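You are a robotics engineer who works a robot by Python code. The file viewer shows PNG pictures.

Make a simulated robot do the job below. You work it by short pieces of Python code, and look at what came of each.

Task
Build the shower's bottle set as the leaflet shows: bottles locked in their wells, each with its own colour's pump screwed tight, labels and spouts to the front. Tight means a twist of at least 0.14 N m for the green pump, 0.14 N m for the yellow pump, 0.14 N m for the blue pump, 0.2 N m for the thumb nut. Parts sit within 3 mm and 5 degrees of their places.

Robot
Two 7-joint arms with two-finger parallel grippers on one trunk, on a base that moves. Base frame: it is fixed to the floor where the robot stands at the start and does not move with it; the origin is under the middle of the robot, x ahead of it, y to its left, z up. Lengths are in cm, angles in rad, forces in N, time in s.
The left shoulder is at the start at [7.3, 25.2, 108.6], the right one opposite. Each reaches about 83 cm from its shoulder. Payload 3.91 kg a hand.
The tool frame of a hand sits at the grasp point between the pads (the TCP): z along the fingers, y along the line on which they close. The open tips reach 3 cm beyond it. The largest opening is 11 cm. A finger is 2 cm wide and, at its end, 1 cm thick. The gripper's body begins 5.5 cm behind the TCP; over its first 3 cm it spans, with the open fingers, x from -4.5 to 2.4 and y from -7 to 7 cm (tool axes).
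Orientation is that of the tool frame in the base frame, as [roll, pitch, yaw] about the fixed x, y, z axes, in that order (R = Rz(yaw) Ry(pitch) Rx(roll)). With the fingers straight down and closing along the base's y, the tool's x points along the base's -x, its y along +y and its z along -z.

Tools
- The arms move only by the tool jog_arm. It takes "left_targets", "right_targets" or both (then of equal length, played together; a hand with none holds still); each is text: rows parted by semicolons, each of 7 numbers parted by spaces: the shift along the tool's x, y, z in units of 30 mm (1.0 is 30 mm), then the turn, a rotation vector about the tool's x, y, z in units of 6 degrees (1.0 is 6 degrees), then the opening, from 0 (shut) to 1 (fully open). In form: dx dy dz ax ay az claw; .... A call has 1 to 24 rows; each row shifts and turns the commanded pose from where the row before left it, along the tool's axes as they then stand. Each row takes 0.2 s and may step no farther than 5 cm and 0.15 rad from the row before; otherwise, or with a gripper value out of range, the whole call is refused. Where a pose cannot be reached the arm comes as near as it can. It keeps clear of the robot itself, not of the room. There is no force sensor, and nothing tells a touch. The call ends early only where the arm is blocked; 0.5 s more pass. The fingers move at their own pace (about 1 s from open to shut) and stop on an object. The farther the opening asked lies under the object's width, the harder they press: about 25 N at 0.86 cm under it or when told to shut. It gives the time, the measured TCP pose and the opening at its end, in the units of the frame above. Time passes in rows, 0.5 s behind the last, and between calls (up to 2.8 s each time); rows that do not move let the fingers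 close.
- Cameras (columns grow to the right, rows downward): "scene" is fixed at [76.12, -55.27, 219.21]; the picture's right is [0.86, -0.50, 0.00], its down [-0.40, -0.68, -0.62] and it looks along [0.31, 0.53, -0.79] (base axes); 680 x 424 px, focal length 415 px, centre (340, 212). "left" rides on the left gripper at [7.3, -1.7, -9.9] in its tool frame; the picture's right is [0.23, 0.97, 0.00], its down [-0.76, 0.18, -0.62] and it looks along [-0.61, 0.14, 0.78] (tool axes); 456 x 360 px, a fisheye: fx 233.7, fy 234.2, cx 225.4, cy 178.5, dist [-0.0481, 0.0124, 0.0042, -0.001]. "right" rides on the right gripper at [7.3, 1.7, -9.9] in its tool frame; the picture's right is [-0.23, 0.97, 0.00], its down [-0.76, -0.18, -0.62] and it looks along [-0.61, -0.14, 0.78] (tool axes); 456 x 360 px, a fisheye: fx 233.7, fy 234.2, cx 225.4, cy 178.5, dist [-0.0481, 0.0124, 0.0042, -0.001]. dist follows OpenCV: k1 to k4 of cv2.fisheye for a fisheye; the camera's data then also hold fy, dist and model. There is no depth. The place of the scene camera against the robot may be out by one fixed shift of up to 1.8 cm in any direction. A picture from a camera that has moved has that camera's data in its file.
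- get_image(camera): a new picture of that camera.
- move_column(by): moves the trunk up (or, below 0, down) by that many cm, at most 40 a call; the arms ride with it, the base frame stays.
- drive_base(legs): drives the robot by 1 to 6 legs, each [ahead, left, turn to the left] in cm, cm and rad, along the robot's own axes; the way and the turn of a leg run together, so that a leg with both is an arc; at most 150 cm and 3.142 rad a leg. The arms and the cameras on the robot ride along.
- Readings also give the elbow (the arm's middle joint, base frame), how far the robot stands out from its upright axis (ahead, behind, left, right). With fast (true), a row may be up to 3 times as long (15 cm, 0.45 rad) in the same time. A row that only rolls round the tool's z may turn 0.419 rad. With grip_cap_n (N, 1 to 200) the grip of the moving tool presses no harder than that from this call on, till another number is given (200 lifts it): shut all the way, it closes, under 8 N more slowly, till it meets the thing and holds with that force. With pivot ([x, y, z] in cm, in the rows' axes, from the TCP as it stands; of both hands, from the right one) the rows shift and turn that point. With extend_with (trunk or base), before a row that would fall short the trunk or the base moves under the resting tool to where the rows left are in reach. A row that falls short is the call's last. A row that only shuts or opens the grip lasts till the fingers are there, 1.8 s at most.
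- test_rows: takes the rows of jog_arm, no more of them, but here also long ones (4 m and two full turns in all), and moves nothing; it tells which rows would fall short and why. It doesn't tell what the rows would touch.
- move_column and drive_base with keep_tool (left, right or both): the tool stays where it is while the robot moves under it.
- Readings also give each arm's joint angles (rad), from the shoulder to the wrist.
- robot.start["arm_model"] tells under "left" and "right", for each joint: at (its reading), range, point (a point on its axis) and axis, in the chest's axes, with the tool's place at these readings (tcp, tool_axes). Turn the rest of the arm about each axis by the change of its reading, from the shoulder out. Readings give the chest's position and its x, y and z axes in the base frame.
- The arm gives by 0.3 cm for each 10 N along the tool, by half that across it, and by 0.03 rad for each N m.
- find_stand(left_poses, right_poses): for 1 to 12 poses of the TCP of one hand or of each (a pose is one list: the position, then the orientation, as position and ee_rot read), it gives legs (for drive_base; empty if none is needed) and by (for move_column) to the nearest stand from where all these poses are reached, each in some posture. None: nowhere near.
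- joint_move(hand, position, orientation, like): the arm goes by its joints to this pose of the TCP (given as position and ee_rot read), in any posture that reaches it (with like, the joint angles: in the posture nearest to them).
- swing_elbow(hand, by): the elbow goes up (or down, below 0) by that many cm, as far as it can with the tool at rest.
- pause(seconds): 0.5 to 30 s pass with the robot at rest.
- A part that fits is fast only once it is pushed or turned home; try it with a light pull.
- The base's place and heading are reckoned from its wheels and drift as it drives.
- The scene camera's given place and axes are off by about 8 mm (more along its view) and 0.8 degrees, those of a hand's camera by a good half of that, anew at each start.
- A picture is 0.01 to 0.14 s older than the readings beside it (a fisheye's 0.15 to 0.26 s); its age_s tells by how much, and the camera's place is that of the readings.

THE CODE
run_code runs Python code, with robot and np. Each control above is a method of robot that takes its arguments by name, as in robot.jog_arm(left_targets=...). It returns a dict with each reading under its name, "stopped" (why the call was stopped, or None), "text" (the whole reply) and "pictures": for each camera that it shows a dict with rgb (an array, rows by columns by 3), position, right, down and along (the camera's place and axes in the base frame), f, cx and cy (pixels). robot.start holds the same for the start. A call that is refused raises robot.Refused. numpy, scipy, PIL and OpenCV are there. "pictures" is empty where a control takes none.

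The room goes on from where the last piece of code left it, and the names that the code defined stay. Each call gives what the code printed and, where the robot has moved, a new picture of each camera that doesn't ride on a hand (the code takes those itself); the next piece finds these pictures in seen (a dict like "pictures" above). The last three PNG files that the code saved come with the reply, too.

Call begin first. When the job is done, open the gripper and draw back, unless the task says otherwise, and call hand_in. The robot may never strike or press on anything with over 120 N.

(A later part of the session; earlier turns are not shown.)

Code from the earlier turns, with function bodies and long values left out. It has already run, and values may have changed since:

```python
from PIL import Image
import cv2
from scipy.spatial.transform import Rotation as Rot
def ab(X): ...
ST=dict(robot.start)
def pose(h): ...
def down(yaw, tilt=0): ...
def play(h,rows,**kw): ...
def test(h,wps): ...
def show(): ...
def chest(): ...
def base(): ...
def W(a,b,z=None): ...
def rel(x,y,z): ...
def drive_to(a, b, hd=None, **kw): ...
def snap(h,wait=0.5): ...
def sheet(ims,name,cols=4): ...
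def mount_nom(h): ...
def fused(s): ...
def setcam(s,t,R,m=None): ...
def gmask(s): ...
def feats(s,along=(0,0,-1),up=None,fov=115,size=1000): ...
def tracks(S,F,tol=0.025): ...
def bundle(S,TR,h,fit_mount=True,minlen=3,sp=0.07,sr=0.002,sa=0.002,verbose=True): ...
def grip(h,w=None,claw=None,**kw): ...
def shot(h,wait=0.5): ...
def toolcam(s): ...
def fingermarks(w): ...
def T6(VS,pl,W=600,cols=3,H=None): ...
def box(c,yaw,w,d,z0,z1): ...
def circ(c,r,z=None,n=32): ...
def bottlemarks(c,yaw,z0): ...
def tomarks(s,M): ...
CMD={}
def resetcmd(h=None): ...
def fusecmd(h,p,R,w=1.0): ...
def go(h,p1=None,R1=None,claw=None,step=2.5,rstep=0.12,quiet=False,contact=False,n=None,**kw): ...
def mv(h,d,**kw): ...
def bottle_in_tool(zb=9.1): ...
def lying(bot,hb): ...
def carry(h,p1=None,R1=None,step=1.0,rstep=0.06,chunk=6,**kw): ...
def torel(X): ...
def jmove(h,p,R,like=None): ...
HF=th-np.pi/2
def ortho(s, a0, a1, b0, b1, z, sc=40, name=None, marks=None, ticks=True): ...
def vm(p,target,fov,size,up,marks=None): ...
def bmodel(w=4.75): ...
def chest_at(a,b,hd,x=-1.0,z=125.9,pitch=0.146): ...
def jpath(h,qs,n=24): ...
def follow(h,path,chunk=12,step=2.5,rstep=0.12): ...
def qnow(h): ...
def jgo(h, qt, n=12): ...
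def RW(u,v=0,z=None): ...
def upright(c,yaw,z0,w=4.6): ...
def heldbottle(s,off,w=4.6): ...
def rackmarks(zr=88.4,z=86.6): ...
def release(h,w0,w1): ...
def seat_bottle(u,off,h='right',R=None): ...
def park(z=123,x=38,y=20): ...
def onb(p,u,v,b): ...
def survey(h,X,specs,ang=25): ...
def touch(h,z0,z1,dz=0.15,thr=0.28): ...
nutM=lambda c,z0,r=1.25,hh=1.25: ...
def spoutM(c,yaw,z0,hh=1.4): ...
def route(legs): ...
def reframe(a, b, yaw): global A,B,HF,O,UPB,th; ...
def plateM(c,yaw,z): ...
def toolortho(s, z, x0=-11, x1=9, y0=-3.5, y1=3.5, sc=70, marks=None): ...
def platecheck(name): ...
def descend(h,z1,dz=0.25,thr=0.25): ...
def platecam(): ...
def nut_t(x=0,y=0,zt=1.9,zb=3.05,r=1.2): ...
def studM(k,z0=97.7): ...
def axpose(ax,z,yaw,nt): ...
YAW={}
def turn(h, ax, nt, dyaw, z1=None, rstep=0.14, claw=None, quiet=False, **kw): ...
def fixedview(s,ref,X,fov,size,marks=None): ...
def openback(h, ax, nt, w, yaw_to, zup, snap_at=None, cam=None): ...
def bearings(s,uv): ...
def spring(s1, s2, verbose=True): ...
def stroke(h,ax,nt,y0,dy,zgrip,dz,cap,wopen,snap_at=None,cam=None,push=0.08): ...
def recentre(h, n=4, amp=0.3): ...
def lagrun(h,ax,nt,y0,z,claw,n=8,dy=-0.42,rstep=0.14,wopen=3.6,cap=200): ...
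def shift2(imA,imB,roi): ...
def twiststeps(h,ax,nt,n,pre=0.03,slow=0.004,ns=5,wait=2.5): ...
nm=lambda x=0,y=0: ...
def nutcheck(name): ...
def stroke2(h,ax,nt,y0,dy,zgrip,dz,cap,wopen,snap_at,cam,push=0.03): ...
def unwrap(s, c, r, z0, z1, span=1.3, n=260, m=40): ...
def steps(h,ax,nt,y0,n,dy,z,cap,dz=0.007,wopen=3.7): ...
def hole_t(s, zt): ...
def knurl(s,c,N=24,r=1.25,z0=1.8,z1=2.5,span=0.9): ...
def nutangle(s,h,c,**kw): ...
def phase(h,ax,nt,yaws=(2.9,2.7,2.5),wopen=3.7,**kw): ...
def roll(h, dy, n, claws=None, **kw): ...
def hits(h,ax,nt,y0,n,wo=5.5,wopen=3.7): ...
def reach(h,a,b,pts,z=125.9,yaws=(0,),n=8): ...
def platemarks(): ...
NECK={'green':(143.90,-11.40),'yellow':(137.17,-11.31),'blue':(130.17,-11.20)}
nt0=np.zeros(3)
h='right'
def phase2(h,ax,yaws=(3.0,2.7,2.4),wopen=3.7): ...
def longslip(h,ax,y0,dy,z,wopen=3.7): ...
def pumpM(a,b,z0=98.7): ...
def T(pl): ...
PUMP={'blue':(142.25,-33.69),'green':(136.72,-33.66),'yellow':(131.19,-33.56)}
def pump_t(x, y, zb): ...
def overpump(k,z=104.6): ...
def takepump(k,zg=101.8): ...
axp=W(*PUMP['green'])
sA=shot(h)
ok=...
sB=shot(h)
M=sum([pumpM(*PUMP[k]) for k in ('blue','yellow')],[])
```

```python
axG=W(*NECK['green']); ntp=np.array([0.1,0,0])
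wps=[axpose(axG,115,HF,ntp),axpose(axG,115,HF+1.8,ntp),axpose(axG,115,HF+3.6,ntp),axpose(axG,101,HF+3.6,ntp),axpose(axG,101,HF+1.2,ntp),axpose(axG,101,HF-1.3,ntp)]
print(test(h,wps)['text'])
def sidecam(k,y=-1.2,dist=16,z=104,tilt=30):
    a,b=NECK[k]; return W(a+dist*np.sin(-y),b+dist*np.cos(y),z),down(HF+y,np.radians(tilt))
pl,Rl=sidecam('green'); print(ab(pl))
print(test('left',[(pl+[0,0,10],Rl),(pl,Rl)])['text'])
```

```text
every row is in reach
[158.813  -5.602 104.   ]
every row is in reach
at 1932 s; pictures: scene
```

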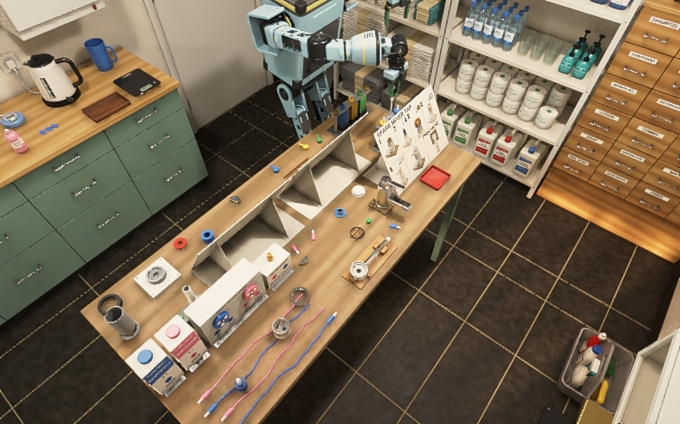

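```python
ok=carry(h,*axpose(axG,115,HF,ntp),step=1.5,chunk=10)
ok=ok and turn(h,axG,ntp,1.8) and turn(h,axG,ntp,1.8)
go('left',pl+[0,0,10],Rl); go('left',pl,Rl)
recentre(h,3)
def pumpcheck(k,zb=3.1,name='v.png',fov=50,zt=None):
    sr=shot('right'); sl=shot('left',0); c=W(*NECK[k]); M=[circ(c,1.17,99.2)]+tomarks(sr,pump_t(ntp[0],ntp[1],zb))
    zt=(99.2+sr['t'][2]-2)/2 if zt is None else zt
    sheet([vm(sr,np.r_[c,zt],fov*0.8,750,(0,0,1),M),vm(sl,np.r_[c,zt],fov,750,(0,0,1),M)],name,2); return sr,sl
sr,sl=pumpcheck('green',fov=60)
```

```text
right at [172.93  85.96 115.07] err [ 0.04 -0.21  0.07] rot [ 0.007 -0.001 -0.002] w 3.19
right yaw 1.80 z cmd 115.01 meas 115.09 err [-0.03 -0.27] rot [ 0.004 -0.     0.002] w 3.19 j7 -0.298
right yaw 3.60 z cmd 115.01 meas 115.12 err [ 0.06 -0.14] rot [0.005 0.001 0.   ] w 3.19 j7 -2.08
left at [185.89  95.3  114.16] err [ 0.04 -0.31  0.16] rot [ 0.001  0.002 -0.   ] w 11.0
left at [185.75  95.52 103.82] err [-0.1  -0.09 -0.18] rot [0.003 0.003 0.001] w 11.0
offset [ 0.02 -0.17  0.04] sd [0.03 0.02 0.02] rot [ 0.004 -0.003 -0.001]
at 1948 s; pictures: scene, v.png
```

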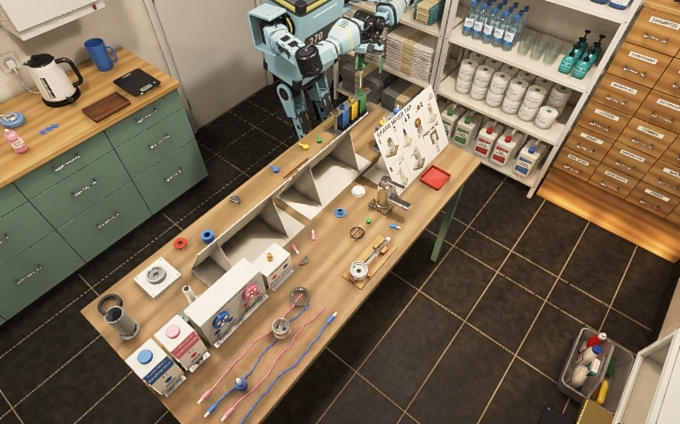

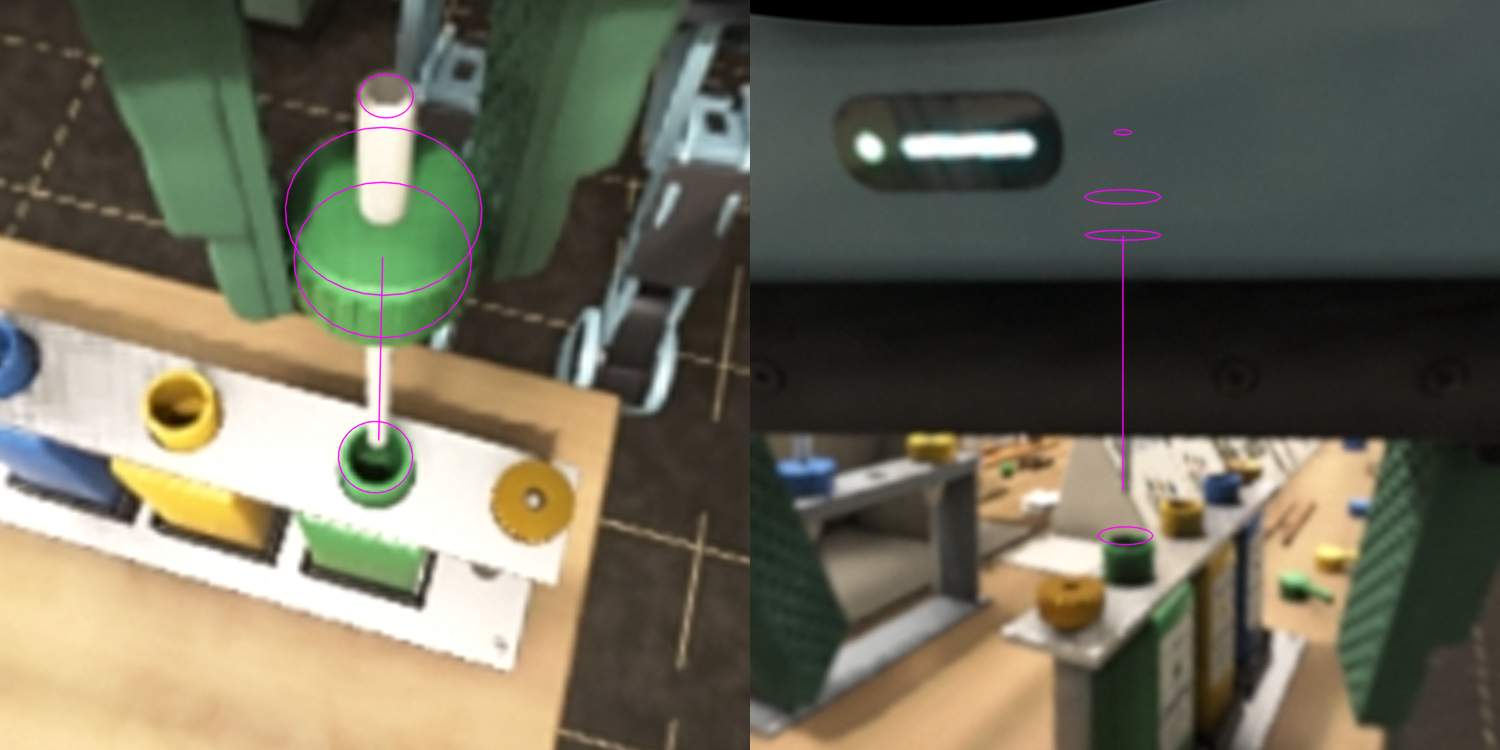

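```python
o=descend(h,111.5,dz=0.7,thr=0.25)
sr,sl=pumpcheck('green',fov=40,name='v0.png',zt=101)
if o[-1][0]<=111.51: o=descend(h,103.8,dz=1.1,thr=0.25)
sr,sl=pumpcheck('green',fov=28,zt=100)
```

```text
[[114.31, -0.03, 0.003], [113.61, -0.01, 0.002], [112.91, 0.01, 0.004], [112.21, -0.02, 0.003], [111.51, -0.01, 0.003], [111.5, 0.01, 0.003]]
[[110.4, -0.03, 0.002], [109.3, -0.1, 0.003], [108.2, 0.09, 0.002], [107.1, -0.04, 0.004], [106.0, -0.09, 0.002], [104.9, -0.11, 0.003], [103.8, -0.08, 0.003]]
at 1960 s; pictures: scene, v0.png, v.png
```

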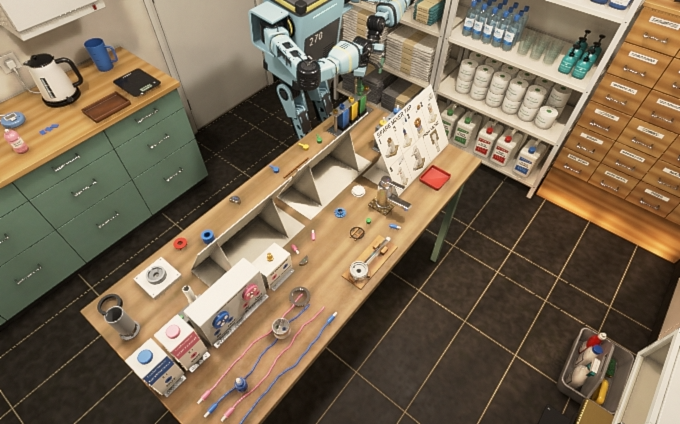

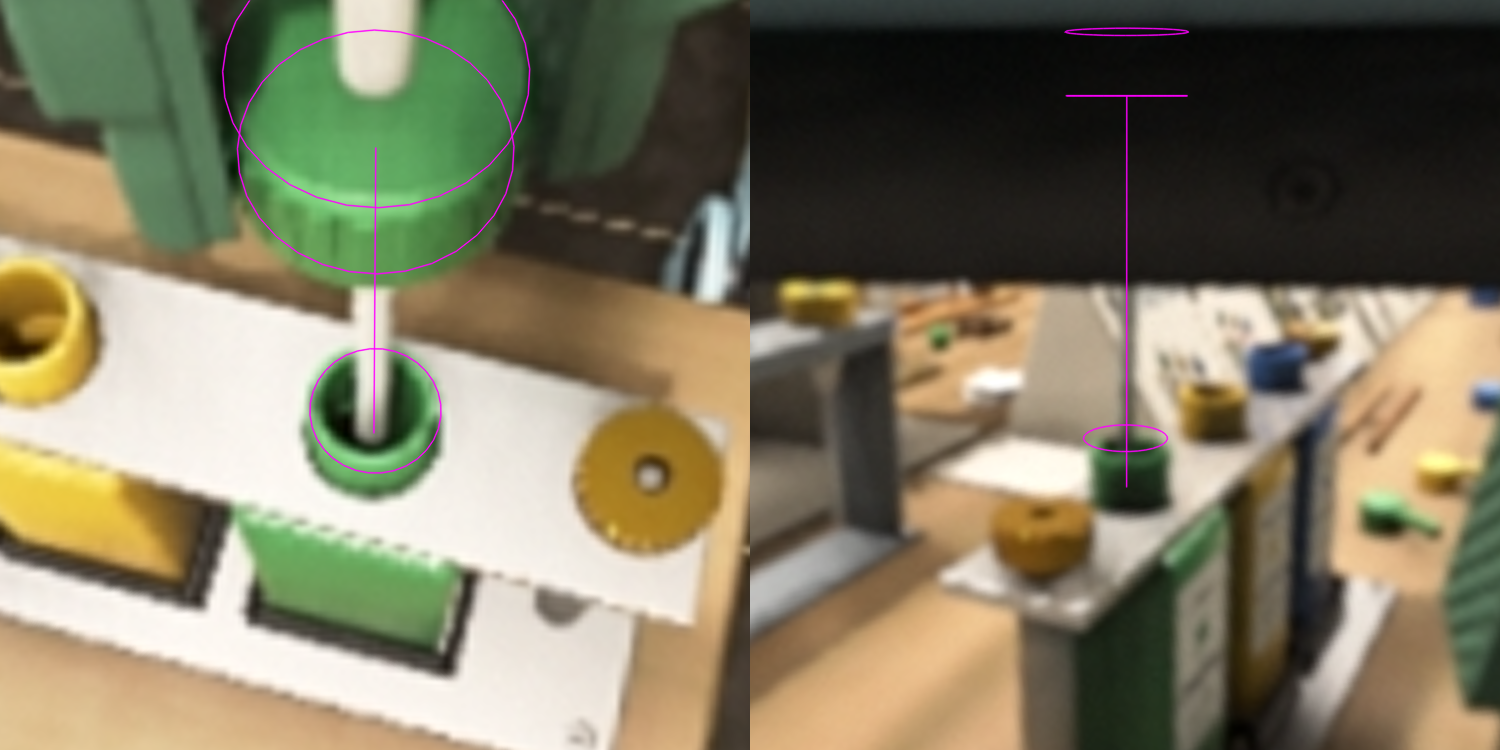

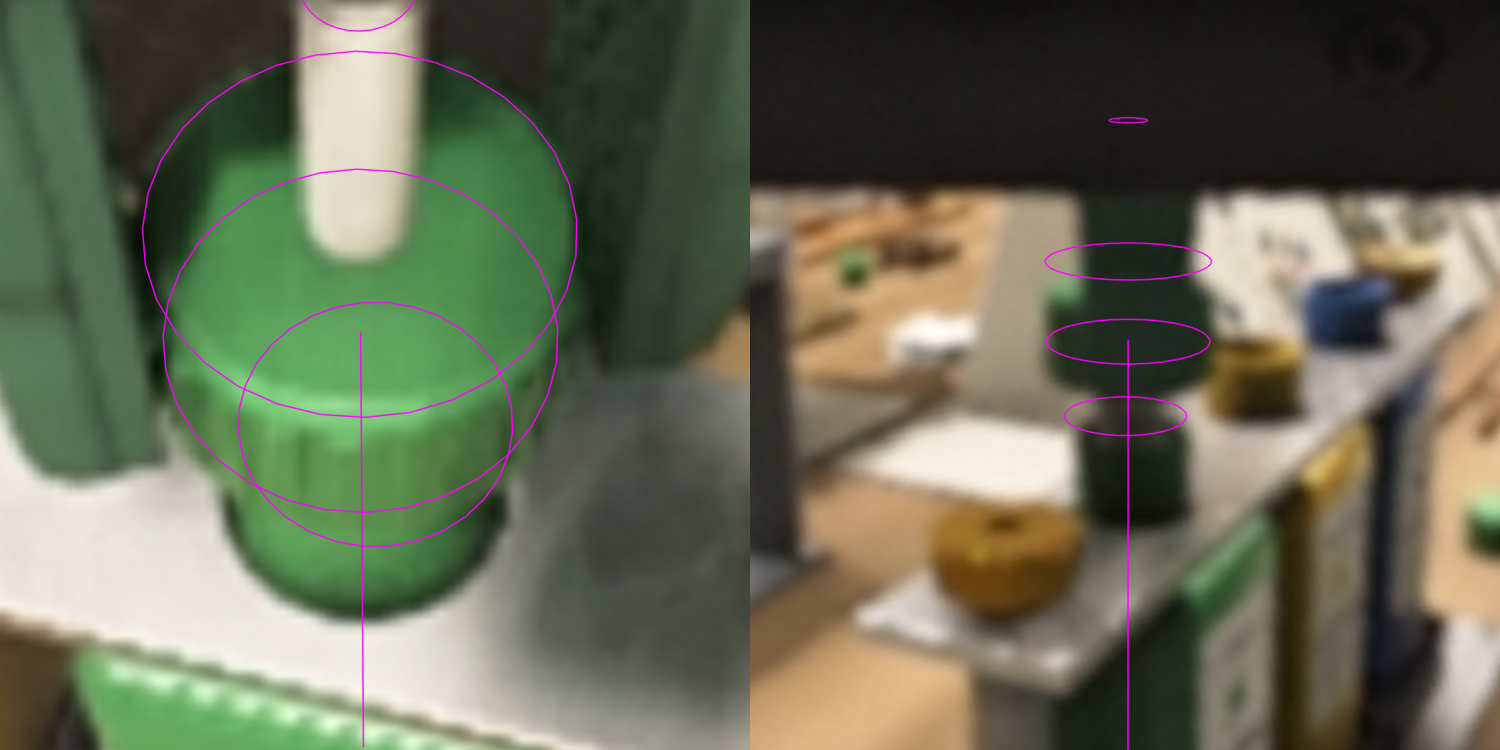

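```python
o=descend(h,101.2,dz=0.2,thr=0.15)
sr,sl=pumpcheck('green',fov=28,zt=100)
print(ST['right_position'],CMD[h][0])
```

```text
[[103.6, -0.09, 0.003], [103.4, 0.04, 0.003], [103.2, -0.1, 0.003], [103.0, -0.06, 0.003], [102.8, -0.13, 0.003], [102.6, -0.16, 0.003], [102.4, -0.04, 0.004], [102.2, -0.11, 0.002], [102.0, 0.09, 0.002], [101.8, 0.28, 0.002]]
[172.69, 86.32, 102.07] [172.801  86.339 101.8  ]
at 1965 s; pictures: scene, v.png
```

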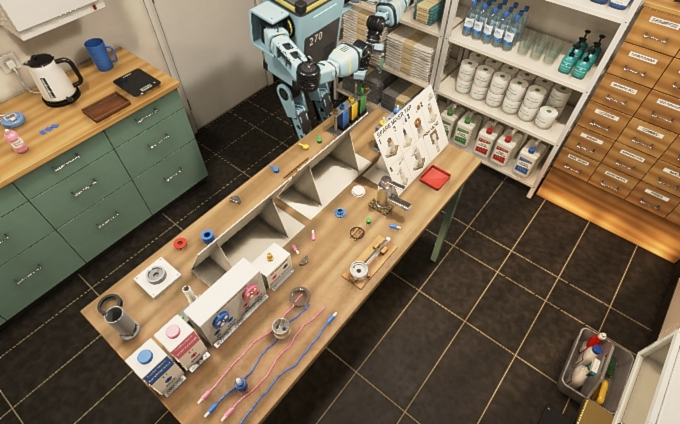

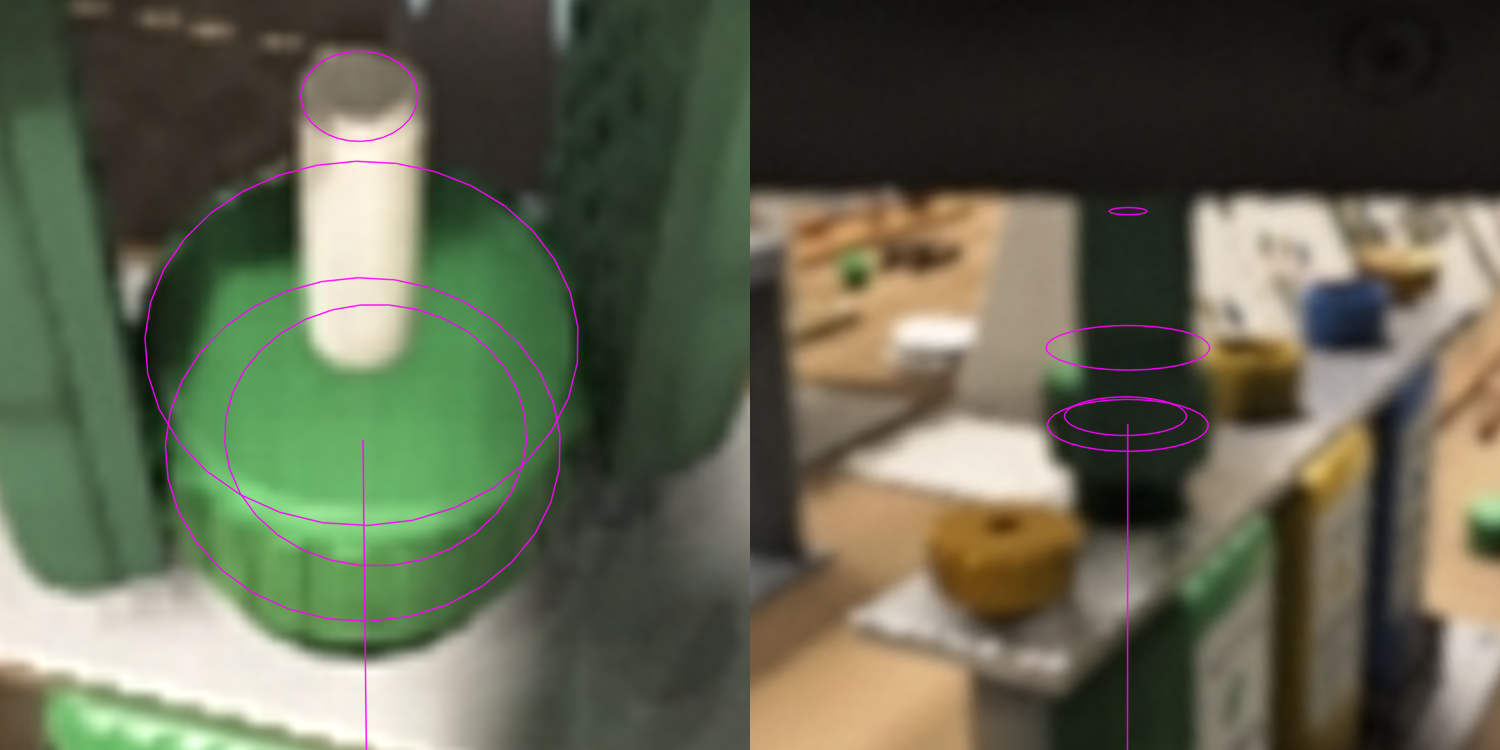

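```python
def screw(h,ax,nt,yend,dy=-0.6,push=0.15,zmin=100.7,zoff=-0.07):
    out=[]
    while YAW[h]+dy>=HF+yend-1e-6:
        zm=ST[h+'_position'][2]; z1=max(zmin,min(CMD[h][0][2]+0.02,zm-zoff-push-0.02))
        if not turn(h,ax,nt,dy,z1=z1,quiet=True): break
        pm,Rm=pose(h); er=Rot.from_matrix(Rm@CMD[h][1].T).as_rotvec()
        print('yaw %.2f cmd %.2f meas %.2f'%(YAW[h]-HF,z1,pm[2]),'xy',(pm-CMD[h][0])[:2].round(2),'rot',(er*1000).round(0),'w',ST[h+'_grip_width'])
screw(h,axG,ntp,0.6,push=0.25)
sr,sl=pumpcheck('green',fov=28,zt=100)
```

```text
yaw 3.00 cmd 101.82 meas 102.05 xy [-0.14 -0.03] rot [-2. -1.  2.] w 3.19
yaw 2.40 cmd 101.84 meas 102.16 xy [-0.02 -0.01] rot [-7. -3.  1.] w 3.19
yaw 1.80 cmd 101.86 meas 102.14 xy [-0.02 -0.  ] rot [-6.  5.  0.] w 3.19
yaw 1.20 cmd 101.88 meas 102.07 xy [-0.11  0.05] rot [-3.  3.  3.] w 3.19
yaw 0.60 cmd 101.87 meas 102.04 xy [-0.09  0.06] rot [-1.  3.  1.] w 3.19
at 1973 s; pictures: scene, v.png
```

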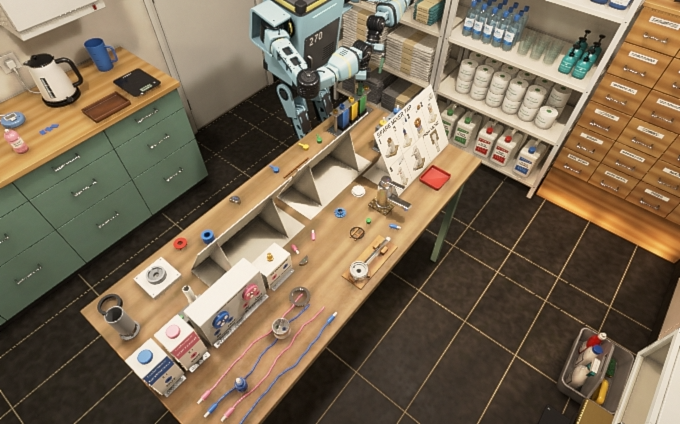

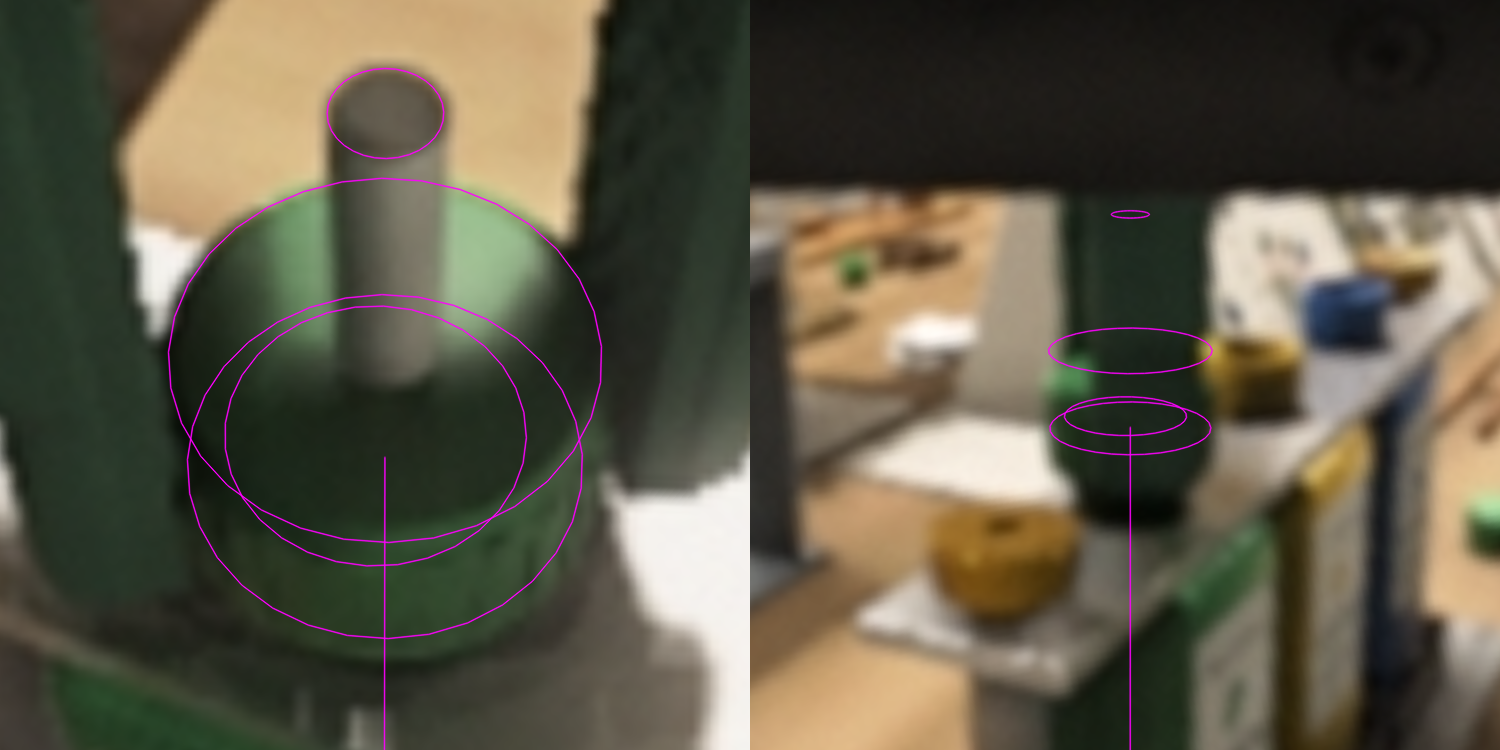

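```python
screw(h,axG,ntp,-1.25,push=0.25)
sr2,sl2=pumpcheck('green',fov=28,zt=100)
```

```text
yaw 0.00 cmd 101.84 meas 101.97 xy [-0.01  0.02] rot [2. 6. 2.] w 3.19
yaw -0.60 cmd 101.77 meas 101.90 xy [-0.04  0.1 ] rot [4. 2. 2.] w 3.19
yaw -1.20 cmd 101.70 meas 101.87 xy [-0.01  0.09] rot [0. 4. 0.] w 3.19
at 1978 s; pictures: scene, v.png
```

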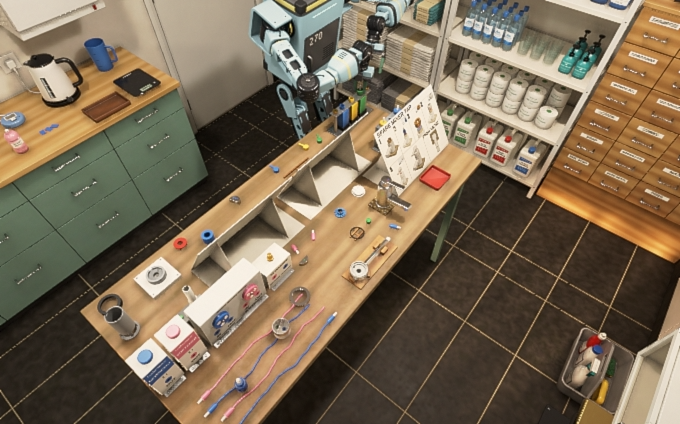

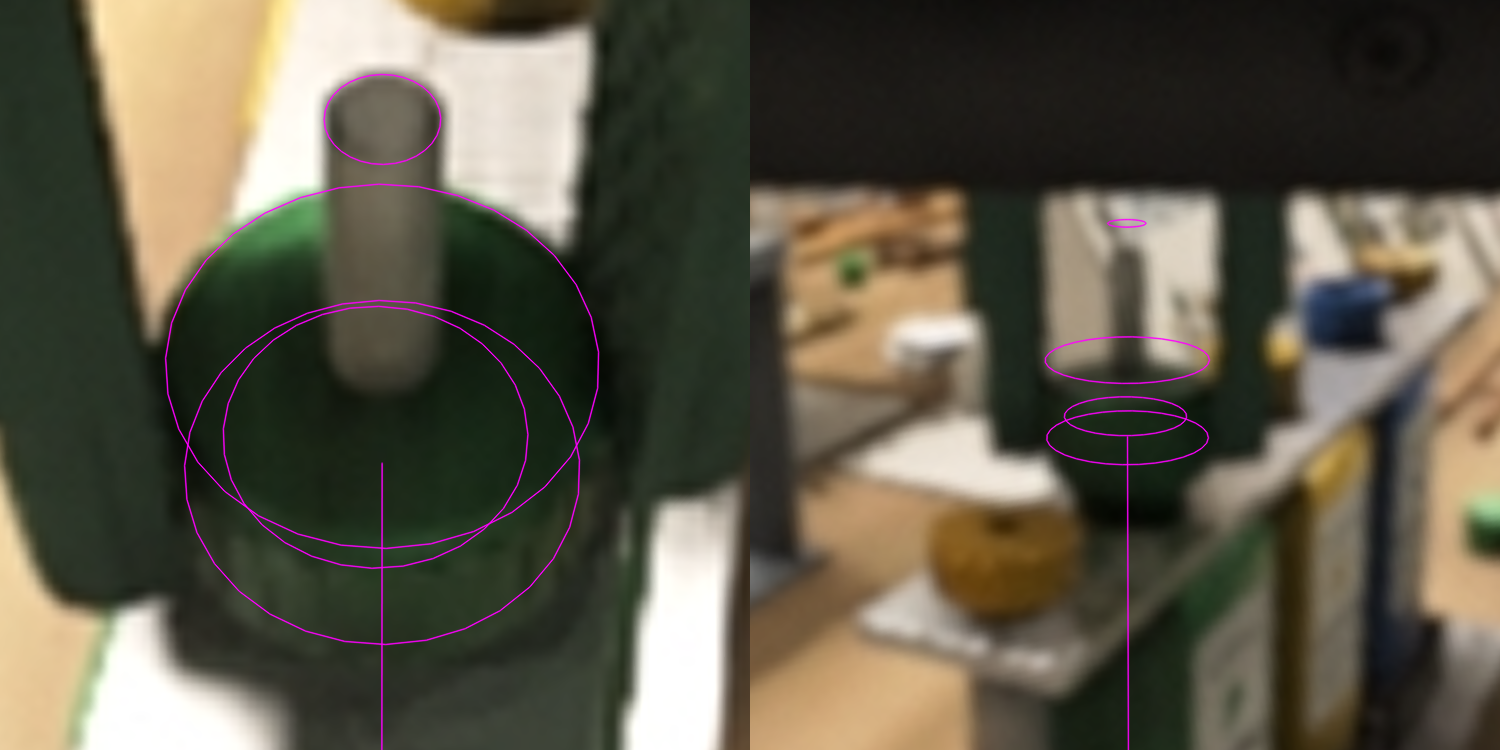

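```python
def regrip(h,ax,zg,y0=3.6,wopen=4.3,cap=200):
    p=CMD[h][0].copy(); p[2]=ST[h+'_position'][2]+0.03; go(h,p,contact=True,quiet=True)
    play(h,[[0,0,0,0,0,0,wopen/11]])
    go(h,CMD[h][0]+[0,0,0.8],contact=True,quiet=True)
    turn(h,ax,nt0,HF+y0-YAW[h],quiet=True); recentre(h,3); sl=shot('left',0)
    go(h,*axpose(ax,zg,YAW[h],nt0),quiet=True)
    play(h,[[0,0,0,0,0,0,0]],grip_cap_n=cap); print('regrip w',ST[h+'_grip_width'],'z',ST[h+'_position'][2]); return sl
L=[regrip(h,axG,101.75)]
screw(h,axG,nt0,-1.25,push=0.2)
sr2,sl2=pumpcheck('green',fov=28,zt=100)
```

```text
offset [ 0.   -0.08 -0.15] sd [0.02 0.03 0.06] rot [ 0.     0.005 -0.002]
regrip w 3.18 z 101.72
yaw 3.00 cmd 101.57 meas 101.69 xy [0.06 0.12] rot [-6. -1.  6.] w 3.18
yaw 2.40 cmd 101.54 meas 101.67 xy [0.03 0.05] rot [-6.  2. -2.] w 3.18
yaw 1.80 cmd 101.52 meas 101.63 xy [0.01 0.03] rot [-3.  2. -4.] w 3.18
yaw 1.20 cmd 101.48 meas 101.44 xy [0.02 0.11] rot [-0.  3.  1.] w 3.18
yaw 0.60 cmd 101.29 meas 101.41 xy [0.06 0.13] rot [-1.  2. -3.] w 3.18
yaw 0.00 cmd 101.26 meas 101.48 xy [0.06 0.09] rot [-2.  4.  3.] w 3.18
yaw -0.60 cmd 101.28 meas 101.45 xy [0.07 0.11] rot [-2.  4. -2.] w 3.18
yaw -1.20 cmd 101.30 meas 101.69 xy [-0.06  0.01] rot [ 2. -1.  0.] w 3.18
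at 2002 s; pictures: scene, v.png
```

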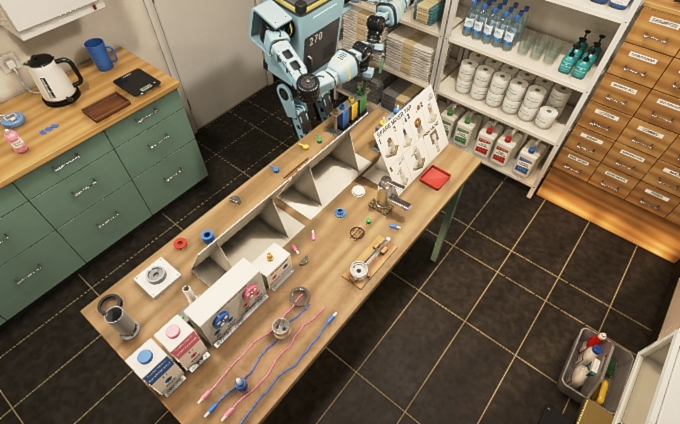

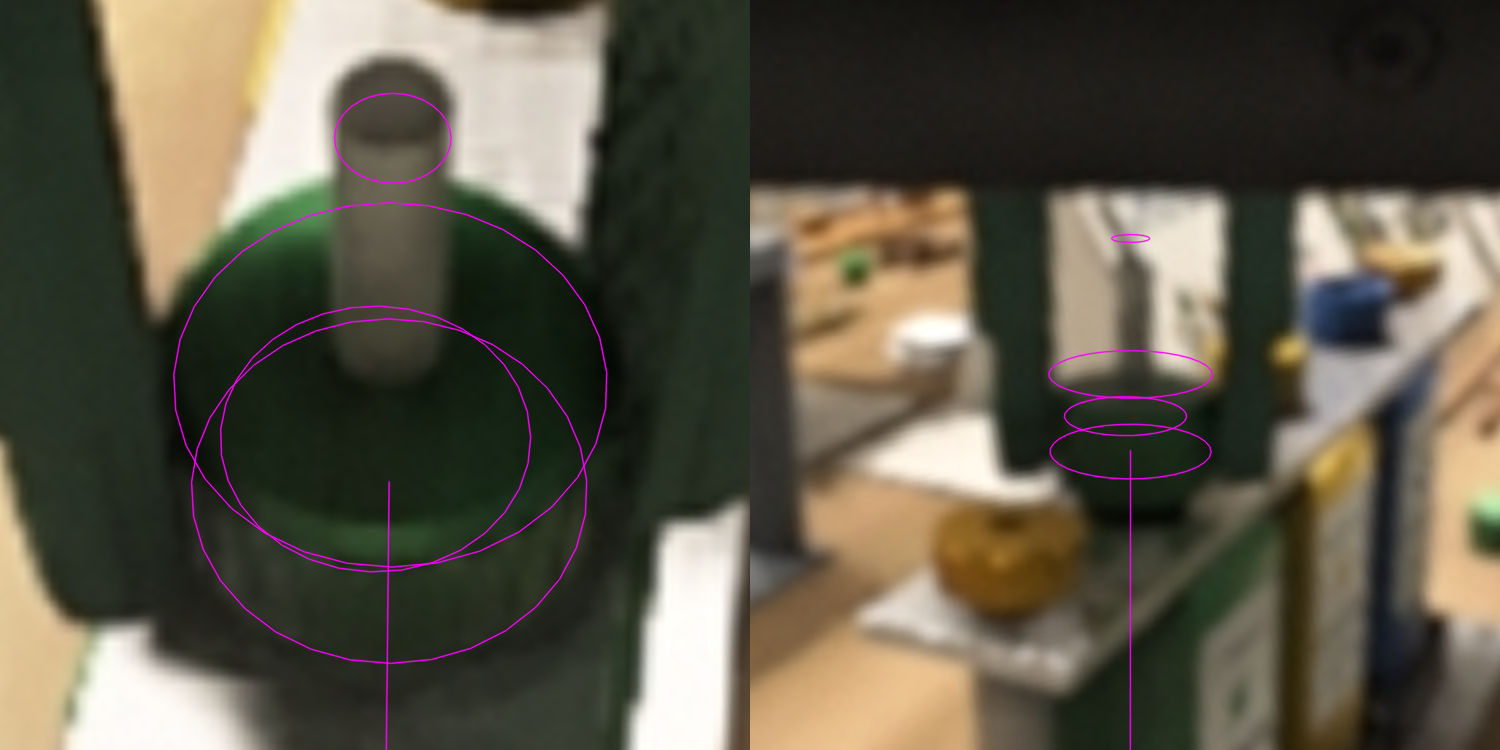

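```python
def letgo(h,ax,y0=2.0,wopen=4.3,zup=102.6):
    p=CMD[h][0].copy(); p[2]=p[2]+0.15; go(h,p,contact=True,quiet=True)
    play(h,[[0,0,0,0,0,0,wopen/11]])
    p[2]=zup; go(h,p,contact=True,quiet=True)
    turn(h,ax,nt0,HF+y0-YAW[h],quiet=True); return shot('left')
L.append(letgo(h,axG,3.6)); turn(h,axG,nt0,HF+2.0-YAW[h],quiet=True); L.append(shot('left'))
def zmarks(c,r=1.65,zs=np.arange(97.5,102.6,0.5)): 
    d=np.array([np.cos(HF-1.2+np.pi/2),np.sin(HF-1.2+np.pi/2)]); return [np.array([np.r_[c+sg*r*d,z],np.r_[c+sg*(r+(0.5 if z%1==0 else 0.25))*d,z]]) for z in zs for sg in(-1,1)]
sheet([fixedview(s,L[0],np.r_[axG,99.5],16,500,zmarks(axG)) for s in [sl,L[0],sl2,L[1],L[2]]],'v.png',3)
```

```text
at 2015 s; pictures: scene, v.png
```

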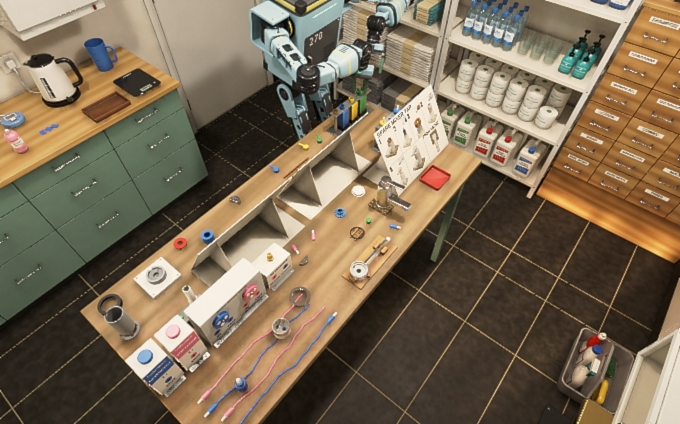

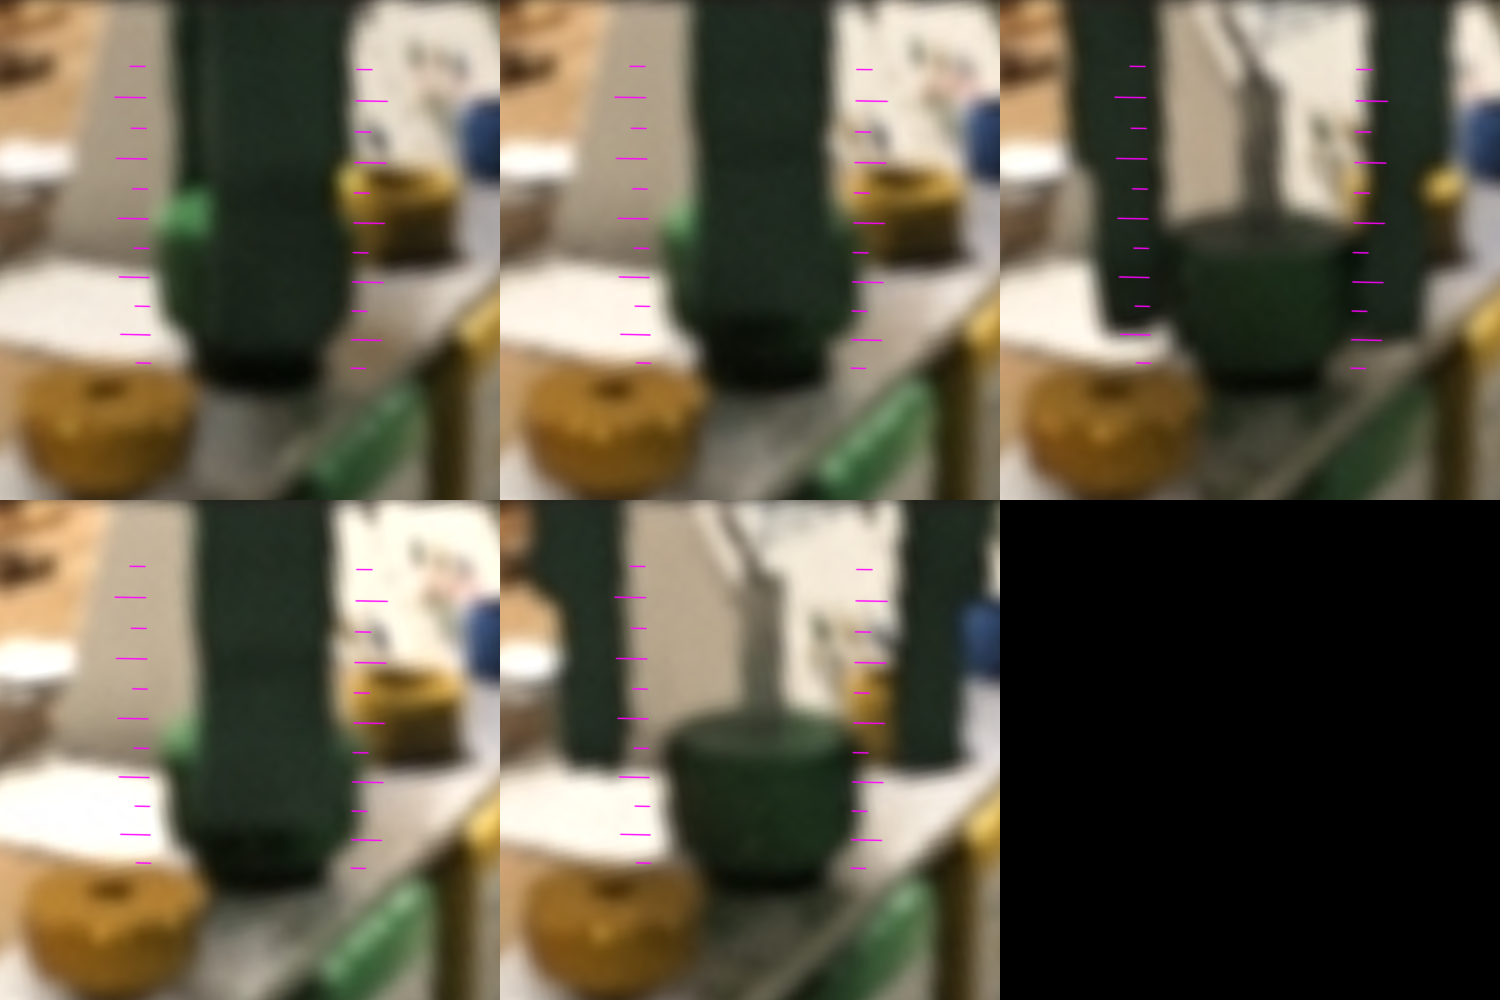

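```python
def screw2(h,ax,yend,z0,pitch=0.32,dy=-0.6,push=0.1,zmin=100.8):
    y0=YAW[h]
    while YAW[h]+dy>=HF+yend-1e-6:
        z1=max(zmin,z0-push-pitch*(y0-YAW[h]-dy)/(2*np.pi))
        if not turn(h,ax,nt0,dy,z1=z1,quiet=True): break
        pm,Rm=pose(h); er=Rot.from_matrix(Rm@CMD[h][1].T).as_rotvec()
        print('yaw %.2f cmd %.2f meas %.2f'%(YAW[h]-HF,z1,pm[2]),'xy',(pm-CMD[h][0])[:2].round(2),'rot',(er*1000).round(0),'w',ST[h+'_grip_width'])
def grab(h,ax,zg,y0=3.6,cap=200):
    turn(h,ax,nt0,HF+y0-YAW[h],quiet=True); recentre(h,3)
    go(h,*axpose(ax,zg,YAW[h],nt0),quiet=True)
    play(h,[[0,0,0,0,0,0,0]],grip_cap_n=cap); print('grab w',ST[h+'_grip_width'],'z',ST[h+'_position'][2])
grab(h,axG,101.55); screw2(h,axG,-1.25,101.55)
L.append(letgo(h,axG,2.0))
sheet([fixedview(s,L[0],np.r_[axG,99.5],16,500,zmarks(axG)) for s in L[2:]],'v.png',3)
```

```text
offset [ 0.01  0.01 -0.06] sd [0.01 0.01 0.04] rot [ 0.002 -0.002  0.   ]
grab w 3.17 z 101.56
yaw 3.00 cmd 101.42 meas 101.53 xy [-0.02  0.06] rot [-0.  3. -3.] w 3.17
yaw 2.40 cmd 101.39 meas 101.50 xy [-0.07  0.08] rot [-1.  1. -1.] w 3.17
yaw 1.80 cmd 101.36 meas 101.35 xy [-0.11  0.05] rot [-2.  1. -1.] w 3.17
yaw 1.20 cmd 101.33 meas 101.42 xy [0.04 0.03] rot [2. 3. 0.] w 3.17
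yaw 0.60 cmd 101.30 meas 101.38 xy [0.02 0.08] rot [ 1. -2. -3.] w 3.17
yaw 0.00 cmd 101.27 meas 101.30 xy [0.05 0.12] rot [ 4. -2.  0.] w 3.17
yaw -0.60 cmd 101.24 meas 101.27 xy [0.09 0.14] rot [-1.  2. -4.] w 3.17
yaw -1.20 cmd 101.21 meas 101.17 xy [0.09 0.18] rot [-2. -2. -2.] w 3.17
at 2038 s; pictures: scene, v.png
```

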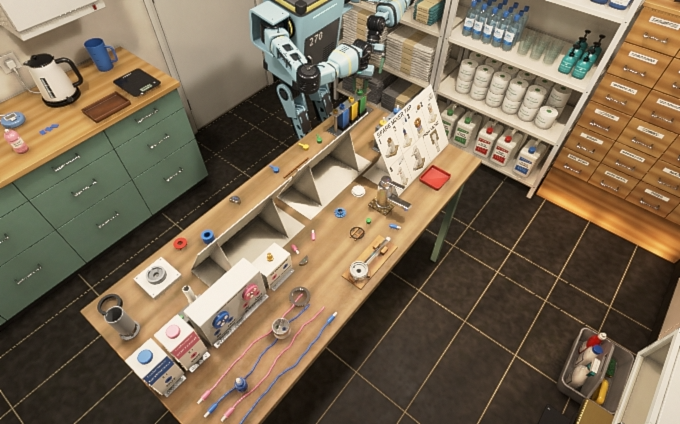

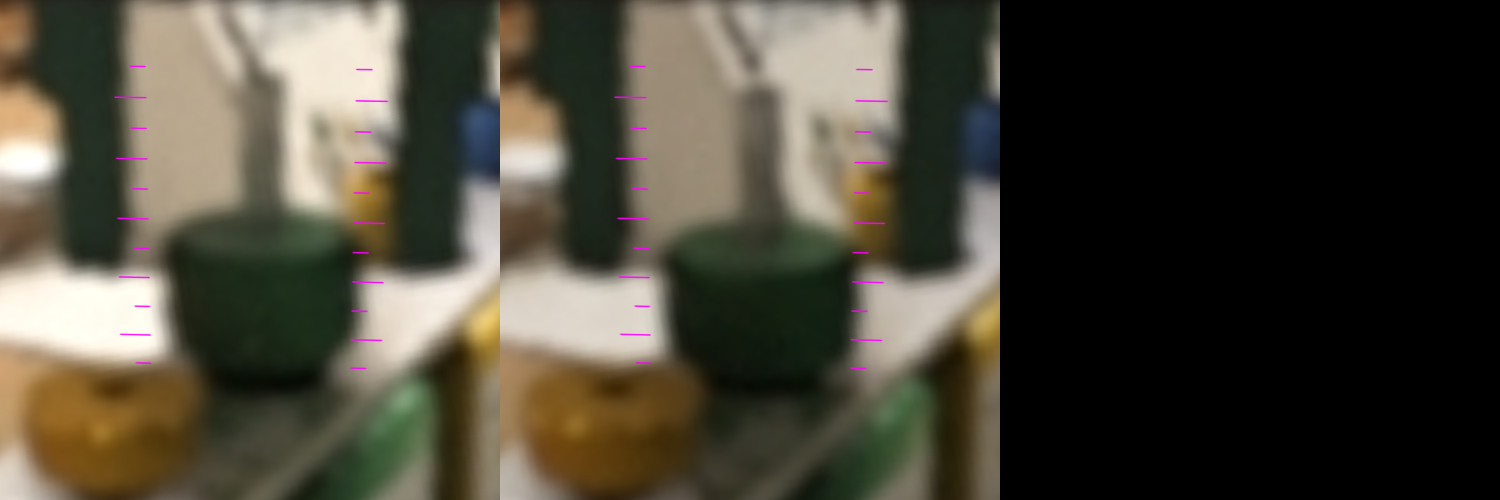

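```python
def screw3(h,ax,yend,z0,pitch=0.32,dy=-0.6,push=0.05,zmin=100.85,name='r.png'):
    y0=YAW[h]; ims=[]; w0=ST[h+'_grip_width']; nch=0
    def pic1(): s=shot(h,0); ims.append(vm(toolcam(s),(0.7,0,2.2),22,(360,260),(1,0,0)))
    pic1()
    while YAW[h]+dy>=HF+yend-1e-6:
        z1=max(zmin,z0-push-pitch*(y0-YAW[h]-dy)/(2*np.pi))
        if not turn(h,ax,nt0,dy,z1=z1,quiet=True): break
        pm,Rm=pose(h); er=Rot.from_matrix(Rm@CMD[h][1].T).as_rotvec(); w=ST[h+'_grip_width']
        print('yaw %.2f cmd %.2f meas %.2f'%(YAW[h]-HF,z1,pm[2]),'xy',(pm-CMD[h][0])[:2].round(2),'rot',(er*1000).round(0),'w',w); pic1()
        nch+=abs(w-w0)>0.005; w0=w
        if nch>=2: print('slipping'); break
    sheet(ims,name,3)
grab(h,axG,101.35); screw3(h,axG,-1.25,101.35)
L.append(letgo(h,axG,2.0))
sheet([fixedview(s,L[0],np.r_[axG,99.5],16,500,zmarks(axG)) for s in L[2:]],'v.png',3)
```

```text
offset [-0.05 -0.   -0.13] sd [0.06 0.06 0.09] rot [-0.005 -0.003  0.   ]
grab w 3.19 z 101.32
yaw 3.00 cmd 101.27 meas 101.30 xy [0.02 0.06] rot [ 3.  5. -1.] w 3.19
yaw 2.40 cmd 101.24 meas 101.27 xy [0.01 0.06] rot [ 3.  4. -5.] w 3.19
yaw 1.80 cmd 101.21 meas 101.25 xy [0.16 0.08] rot [ 5.  4. -3.] w 3.19
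yaw 1.20 cmd 101.18 meas 101.22 xy [0.14 0.12] rot [ 3.  2. -8.] w 3.19
yaw 0.60 cmd 101.15 meas 101.20 xy [0.11 0.18] rot [ 4.  3. -7.] w 3.19
yaw 0.00 cmd 101.12 meas 101.17 xy [0.11 0.17] rot [ 5.  1. -8.] w 3.19
yaw -0.60 cmd 101.09 meas 101.23 xy [0.05 0.12] rot [ 1.  2. -8.] w 3.19
yaw -1.20 cmd 101.06 meas 101.03 xy [0.04 0.09] rot [1. 5. 5.] w 3.23
at 2062 s; pictures: scene, r.png, v.png
```

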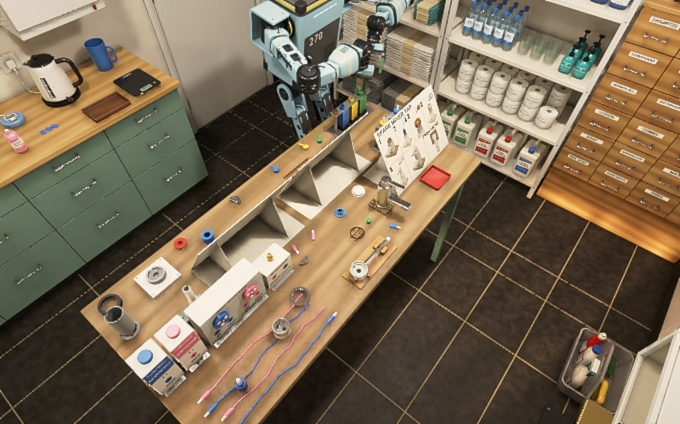

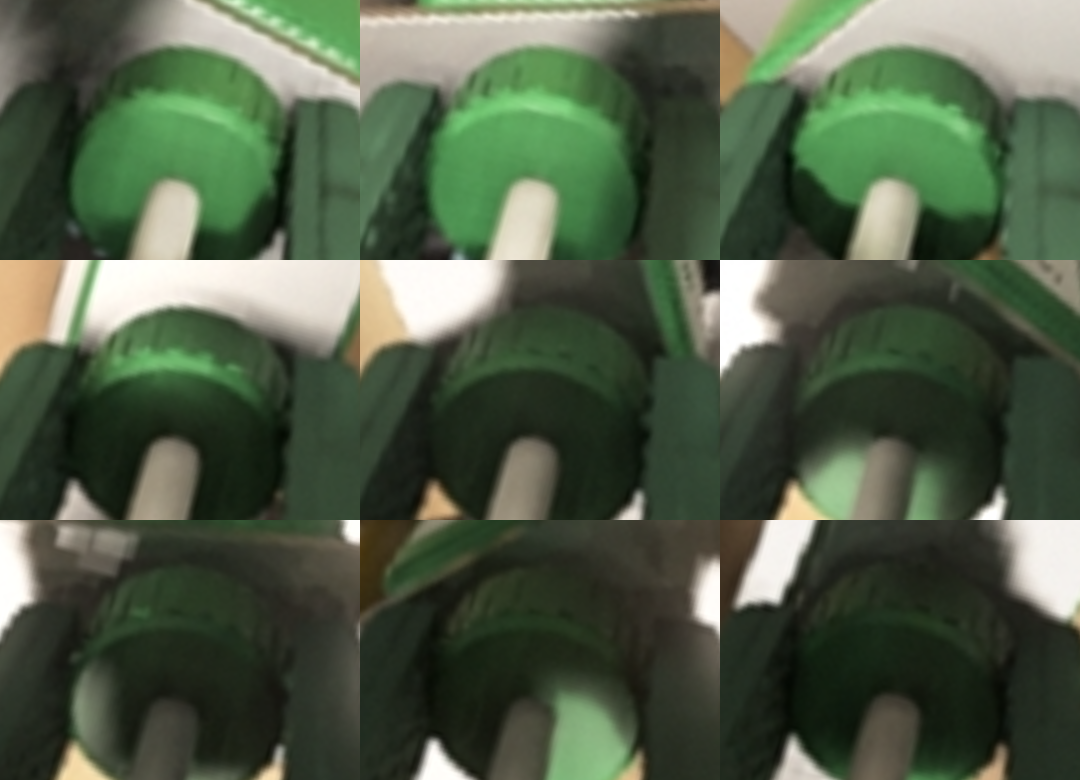

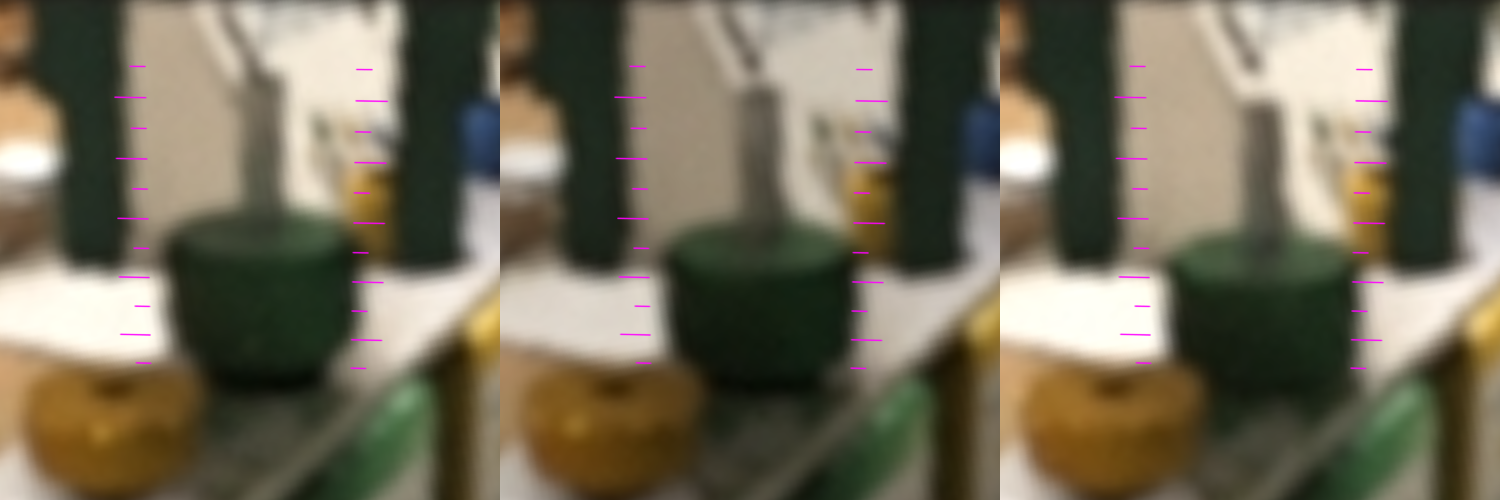

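```python
def finish(h,ax,zg=101.15,y0=3.0,n=6,dy=-0.15):
    turn(h,ax,nt0,HF+y0-YAW[h],quiet=True); recentre(h,3); go(h,*axpose(ax,zg,YAW[h],nt0),quiet=True)
    e0=[]
    turn(h,ax,nt0,0.3,quiet=True)
    for k in range(2): turn(h,ax,nt0,-0.15,quiet=True); e0.append(round(1000*Rot.from_matrix(pose(h)[1]@CMD[h][1].T).as_rotvec()[2]))
    play(h,[[0,0,0,0,0,0,0]],grip_cap_n=200); ws=[ST[h+'_grip_width']]; es=[]; ims=[]
    s=shot(h,0); ims.append(unwrap(s,(0,0),1.65,1.6,2.9,1.0,600,60))
    for k in range(n):
        turn(h,ax,nt0,dy,quiet=True); ws.append(ST[h+'_grip_width']); es.append(round(1000*Rot.from_matrix(pose(h)[1]@CMD[h][1].T).as_rotvec()[2]))
        s=shot(h,0); ims.append(unwrap(s,(0,0),1.65,1.6,2.9,1.0,600,60))
    print('free lag',e0,'lag',es,'w',ws)
    z0=ST[h+'_position'][2]; go(h,CMD[h][0]+[0,0,0.3],contact=True,quiet=True); print('pull 0.3: rose %.2f'%(ST[h+'_position'][2]-z0),'w',ST[h+'_grip_width'])
    go(h,CMD[h][0]-[0,0,0.3],contact=True,quiet=True)
    ims=[cv2.normalize(cv2.cvtColor(i,cv2.COLOR_RGB2GRAY),None,0,255,cv2.NORM_MINMAX)[...,None].repeat(3,2) for i in ims]
    sheet(ims,'r.png',1)
finish(h,axG)
L.append(letgo(h,axG,2.0))
sheet([fixedview(s,L[0],np.r_[axG,99.5],16,500,zmarks(axG)) for s in L[-2:]],'v.png',3)
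```

```text
offset [ 0.   -0.01 -0.09] sd [0.07 0.03 0.04] rot [-0.     0.002 -0.008]
free lag [-2, -4] lag [11, 9, 14, 12, 9, 17] w [3.21, 3.22, 3.22, 3.21, 3.22, 3.2, 3.17]
pull 0.3: rose 0.03 w 3.19
at 2079 s; pictures: scene, r.png, v.png
```

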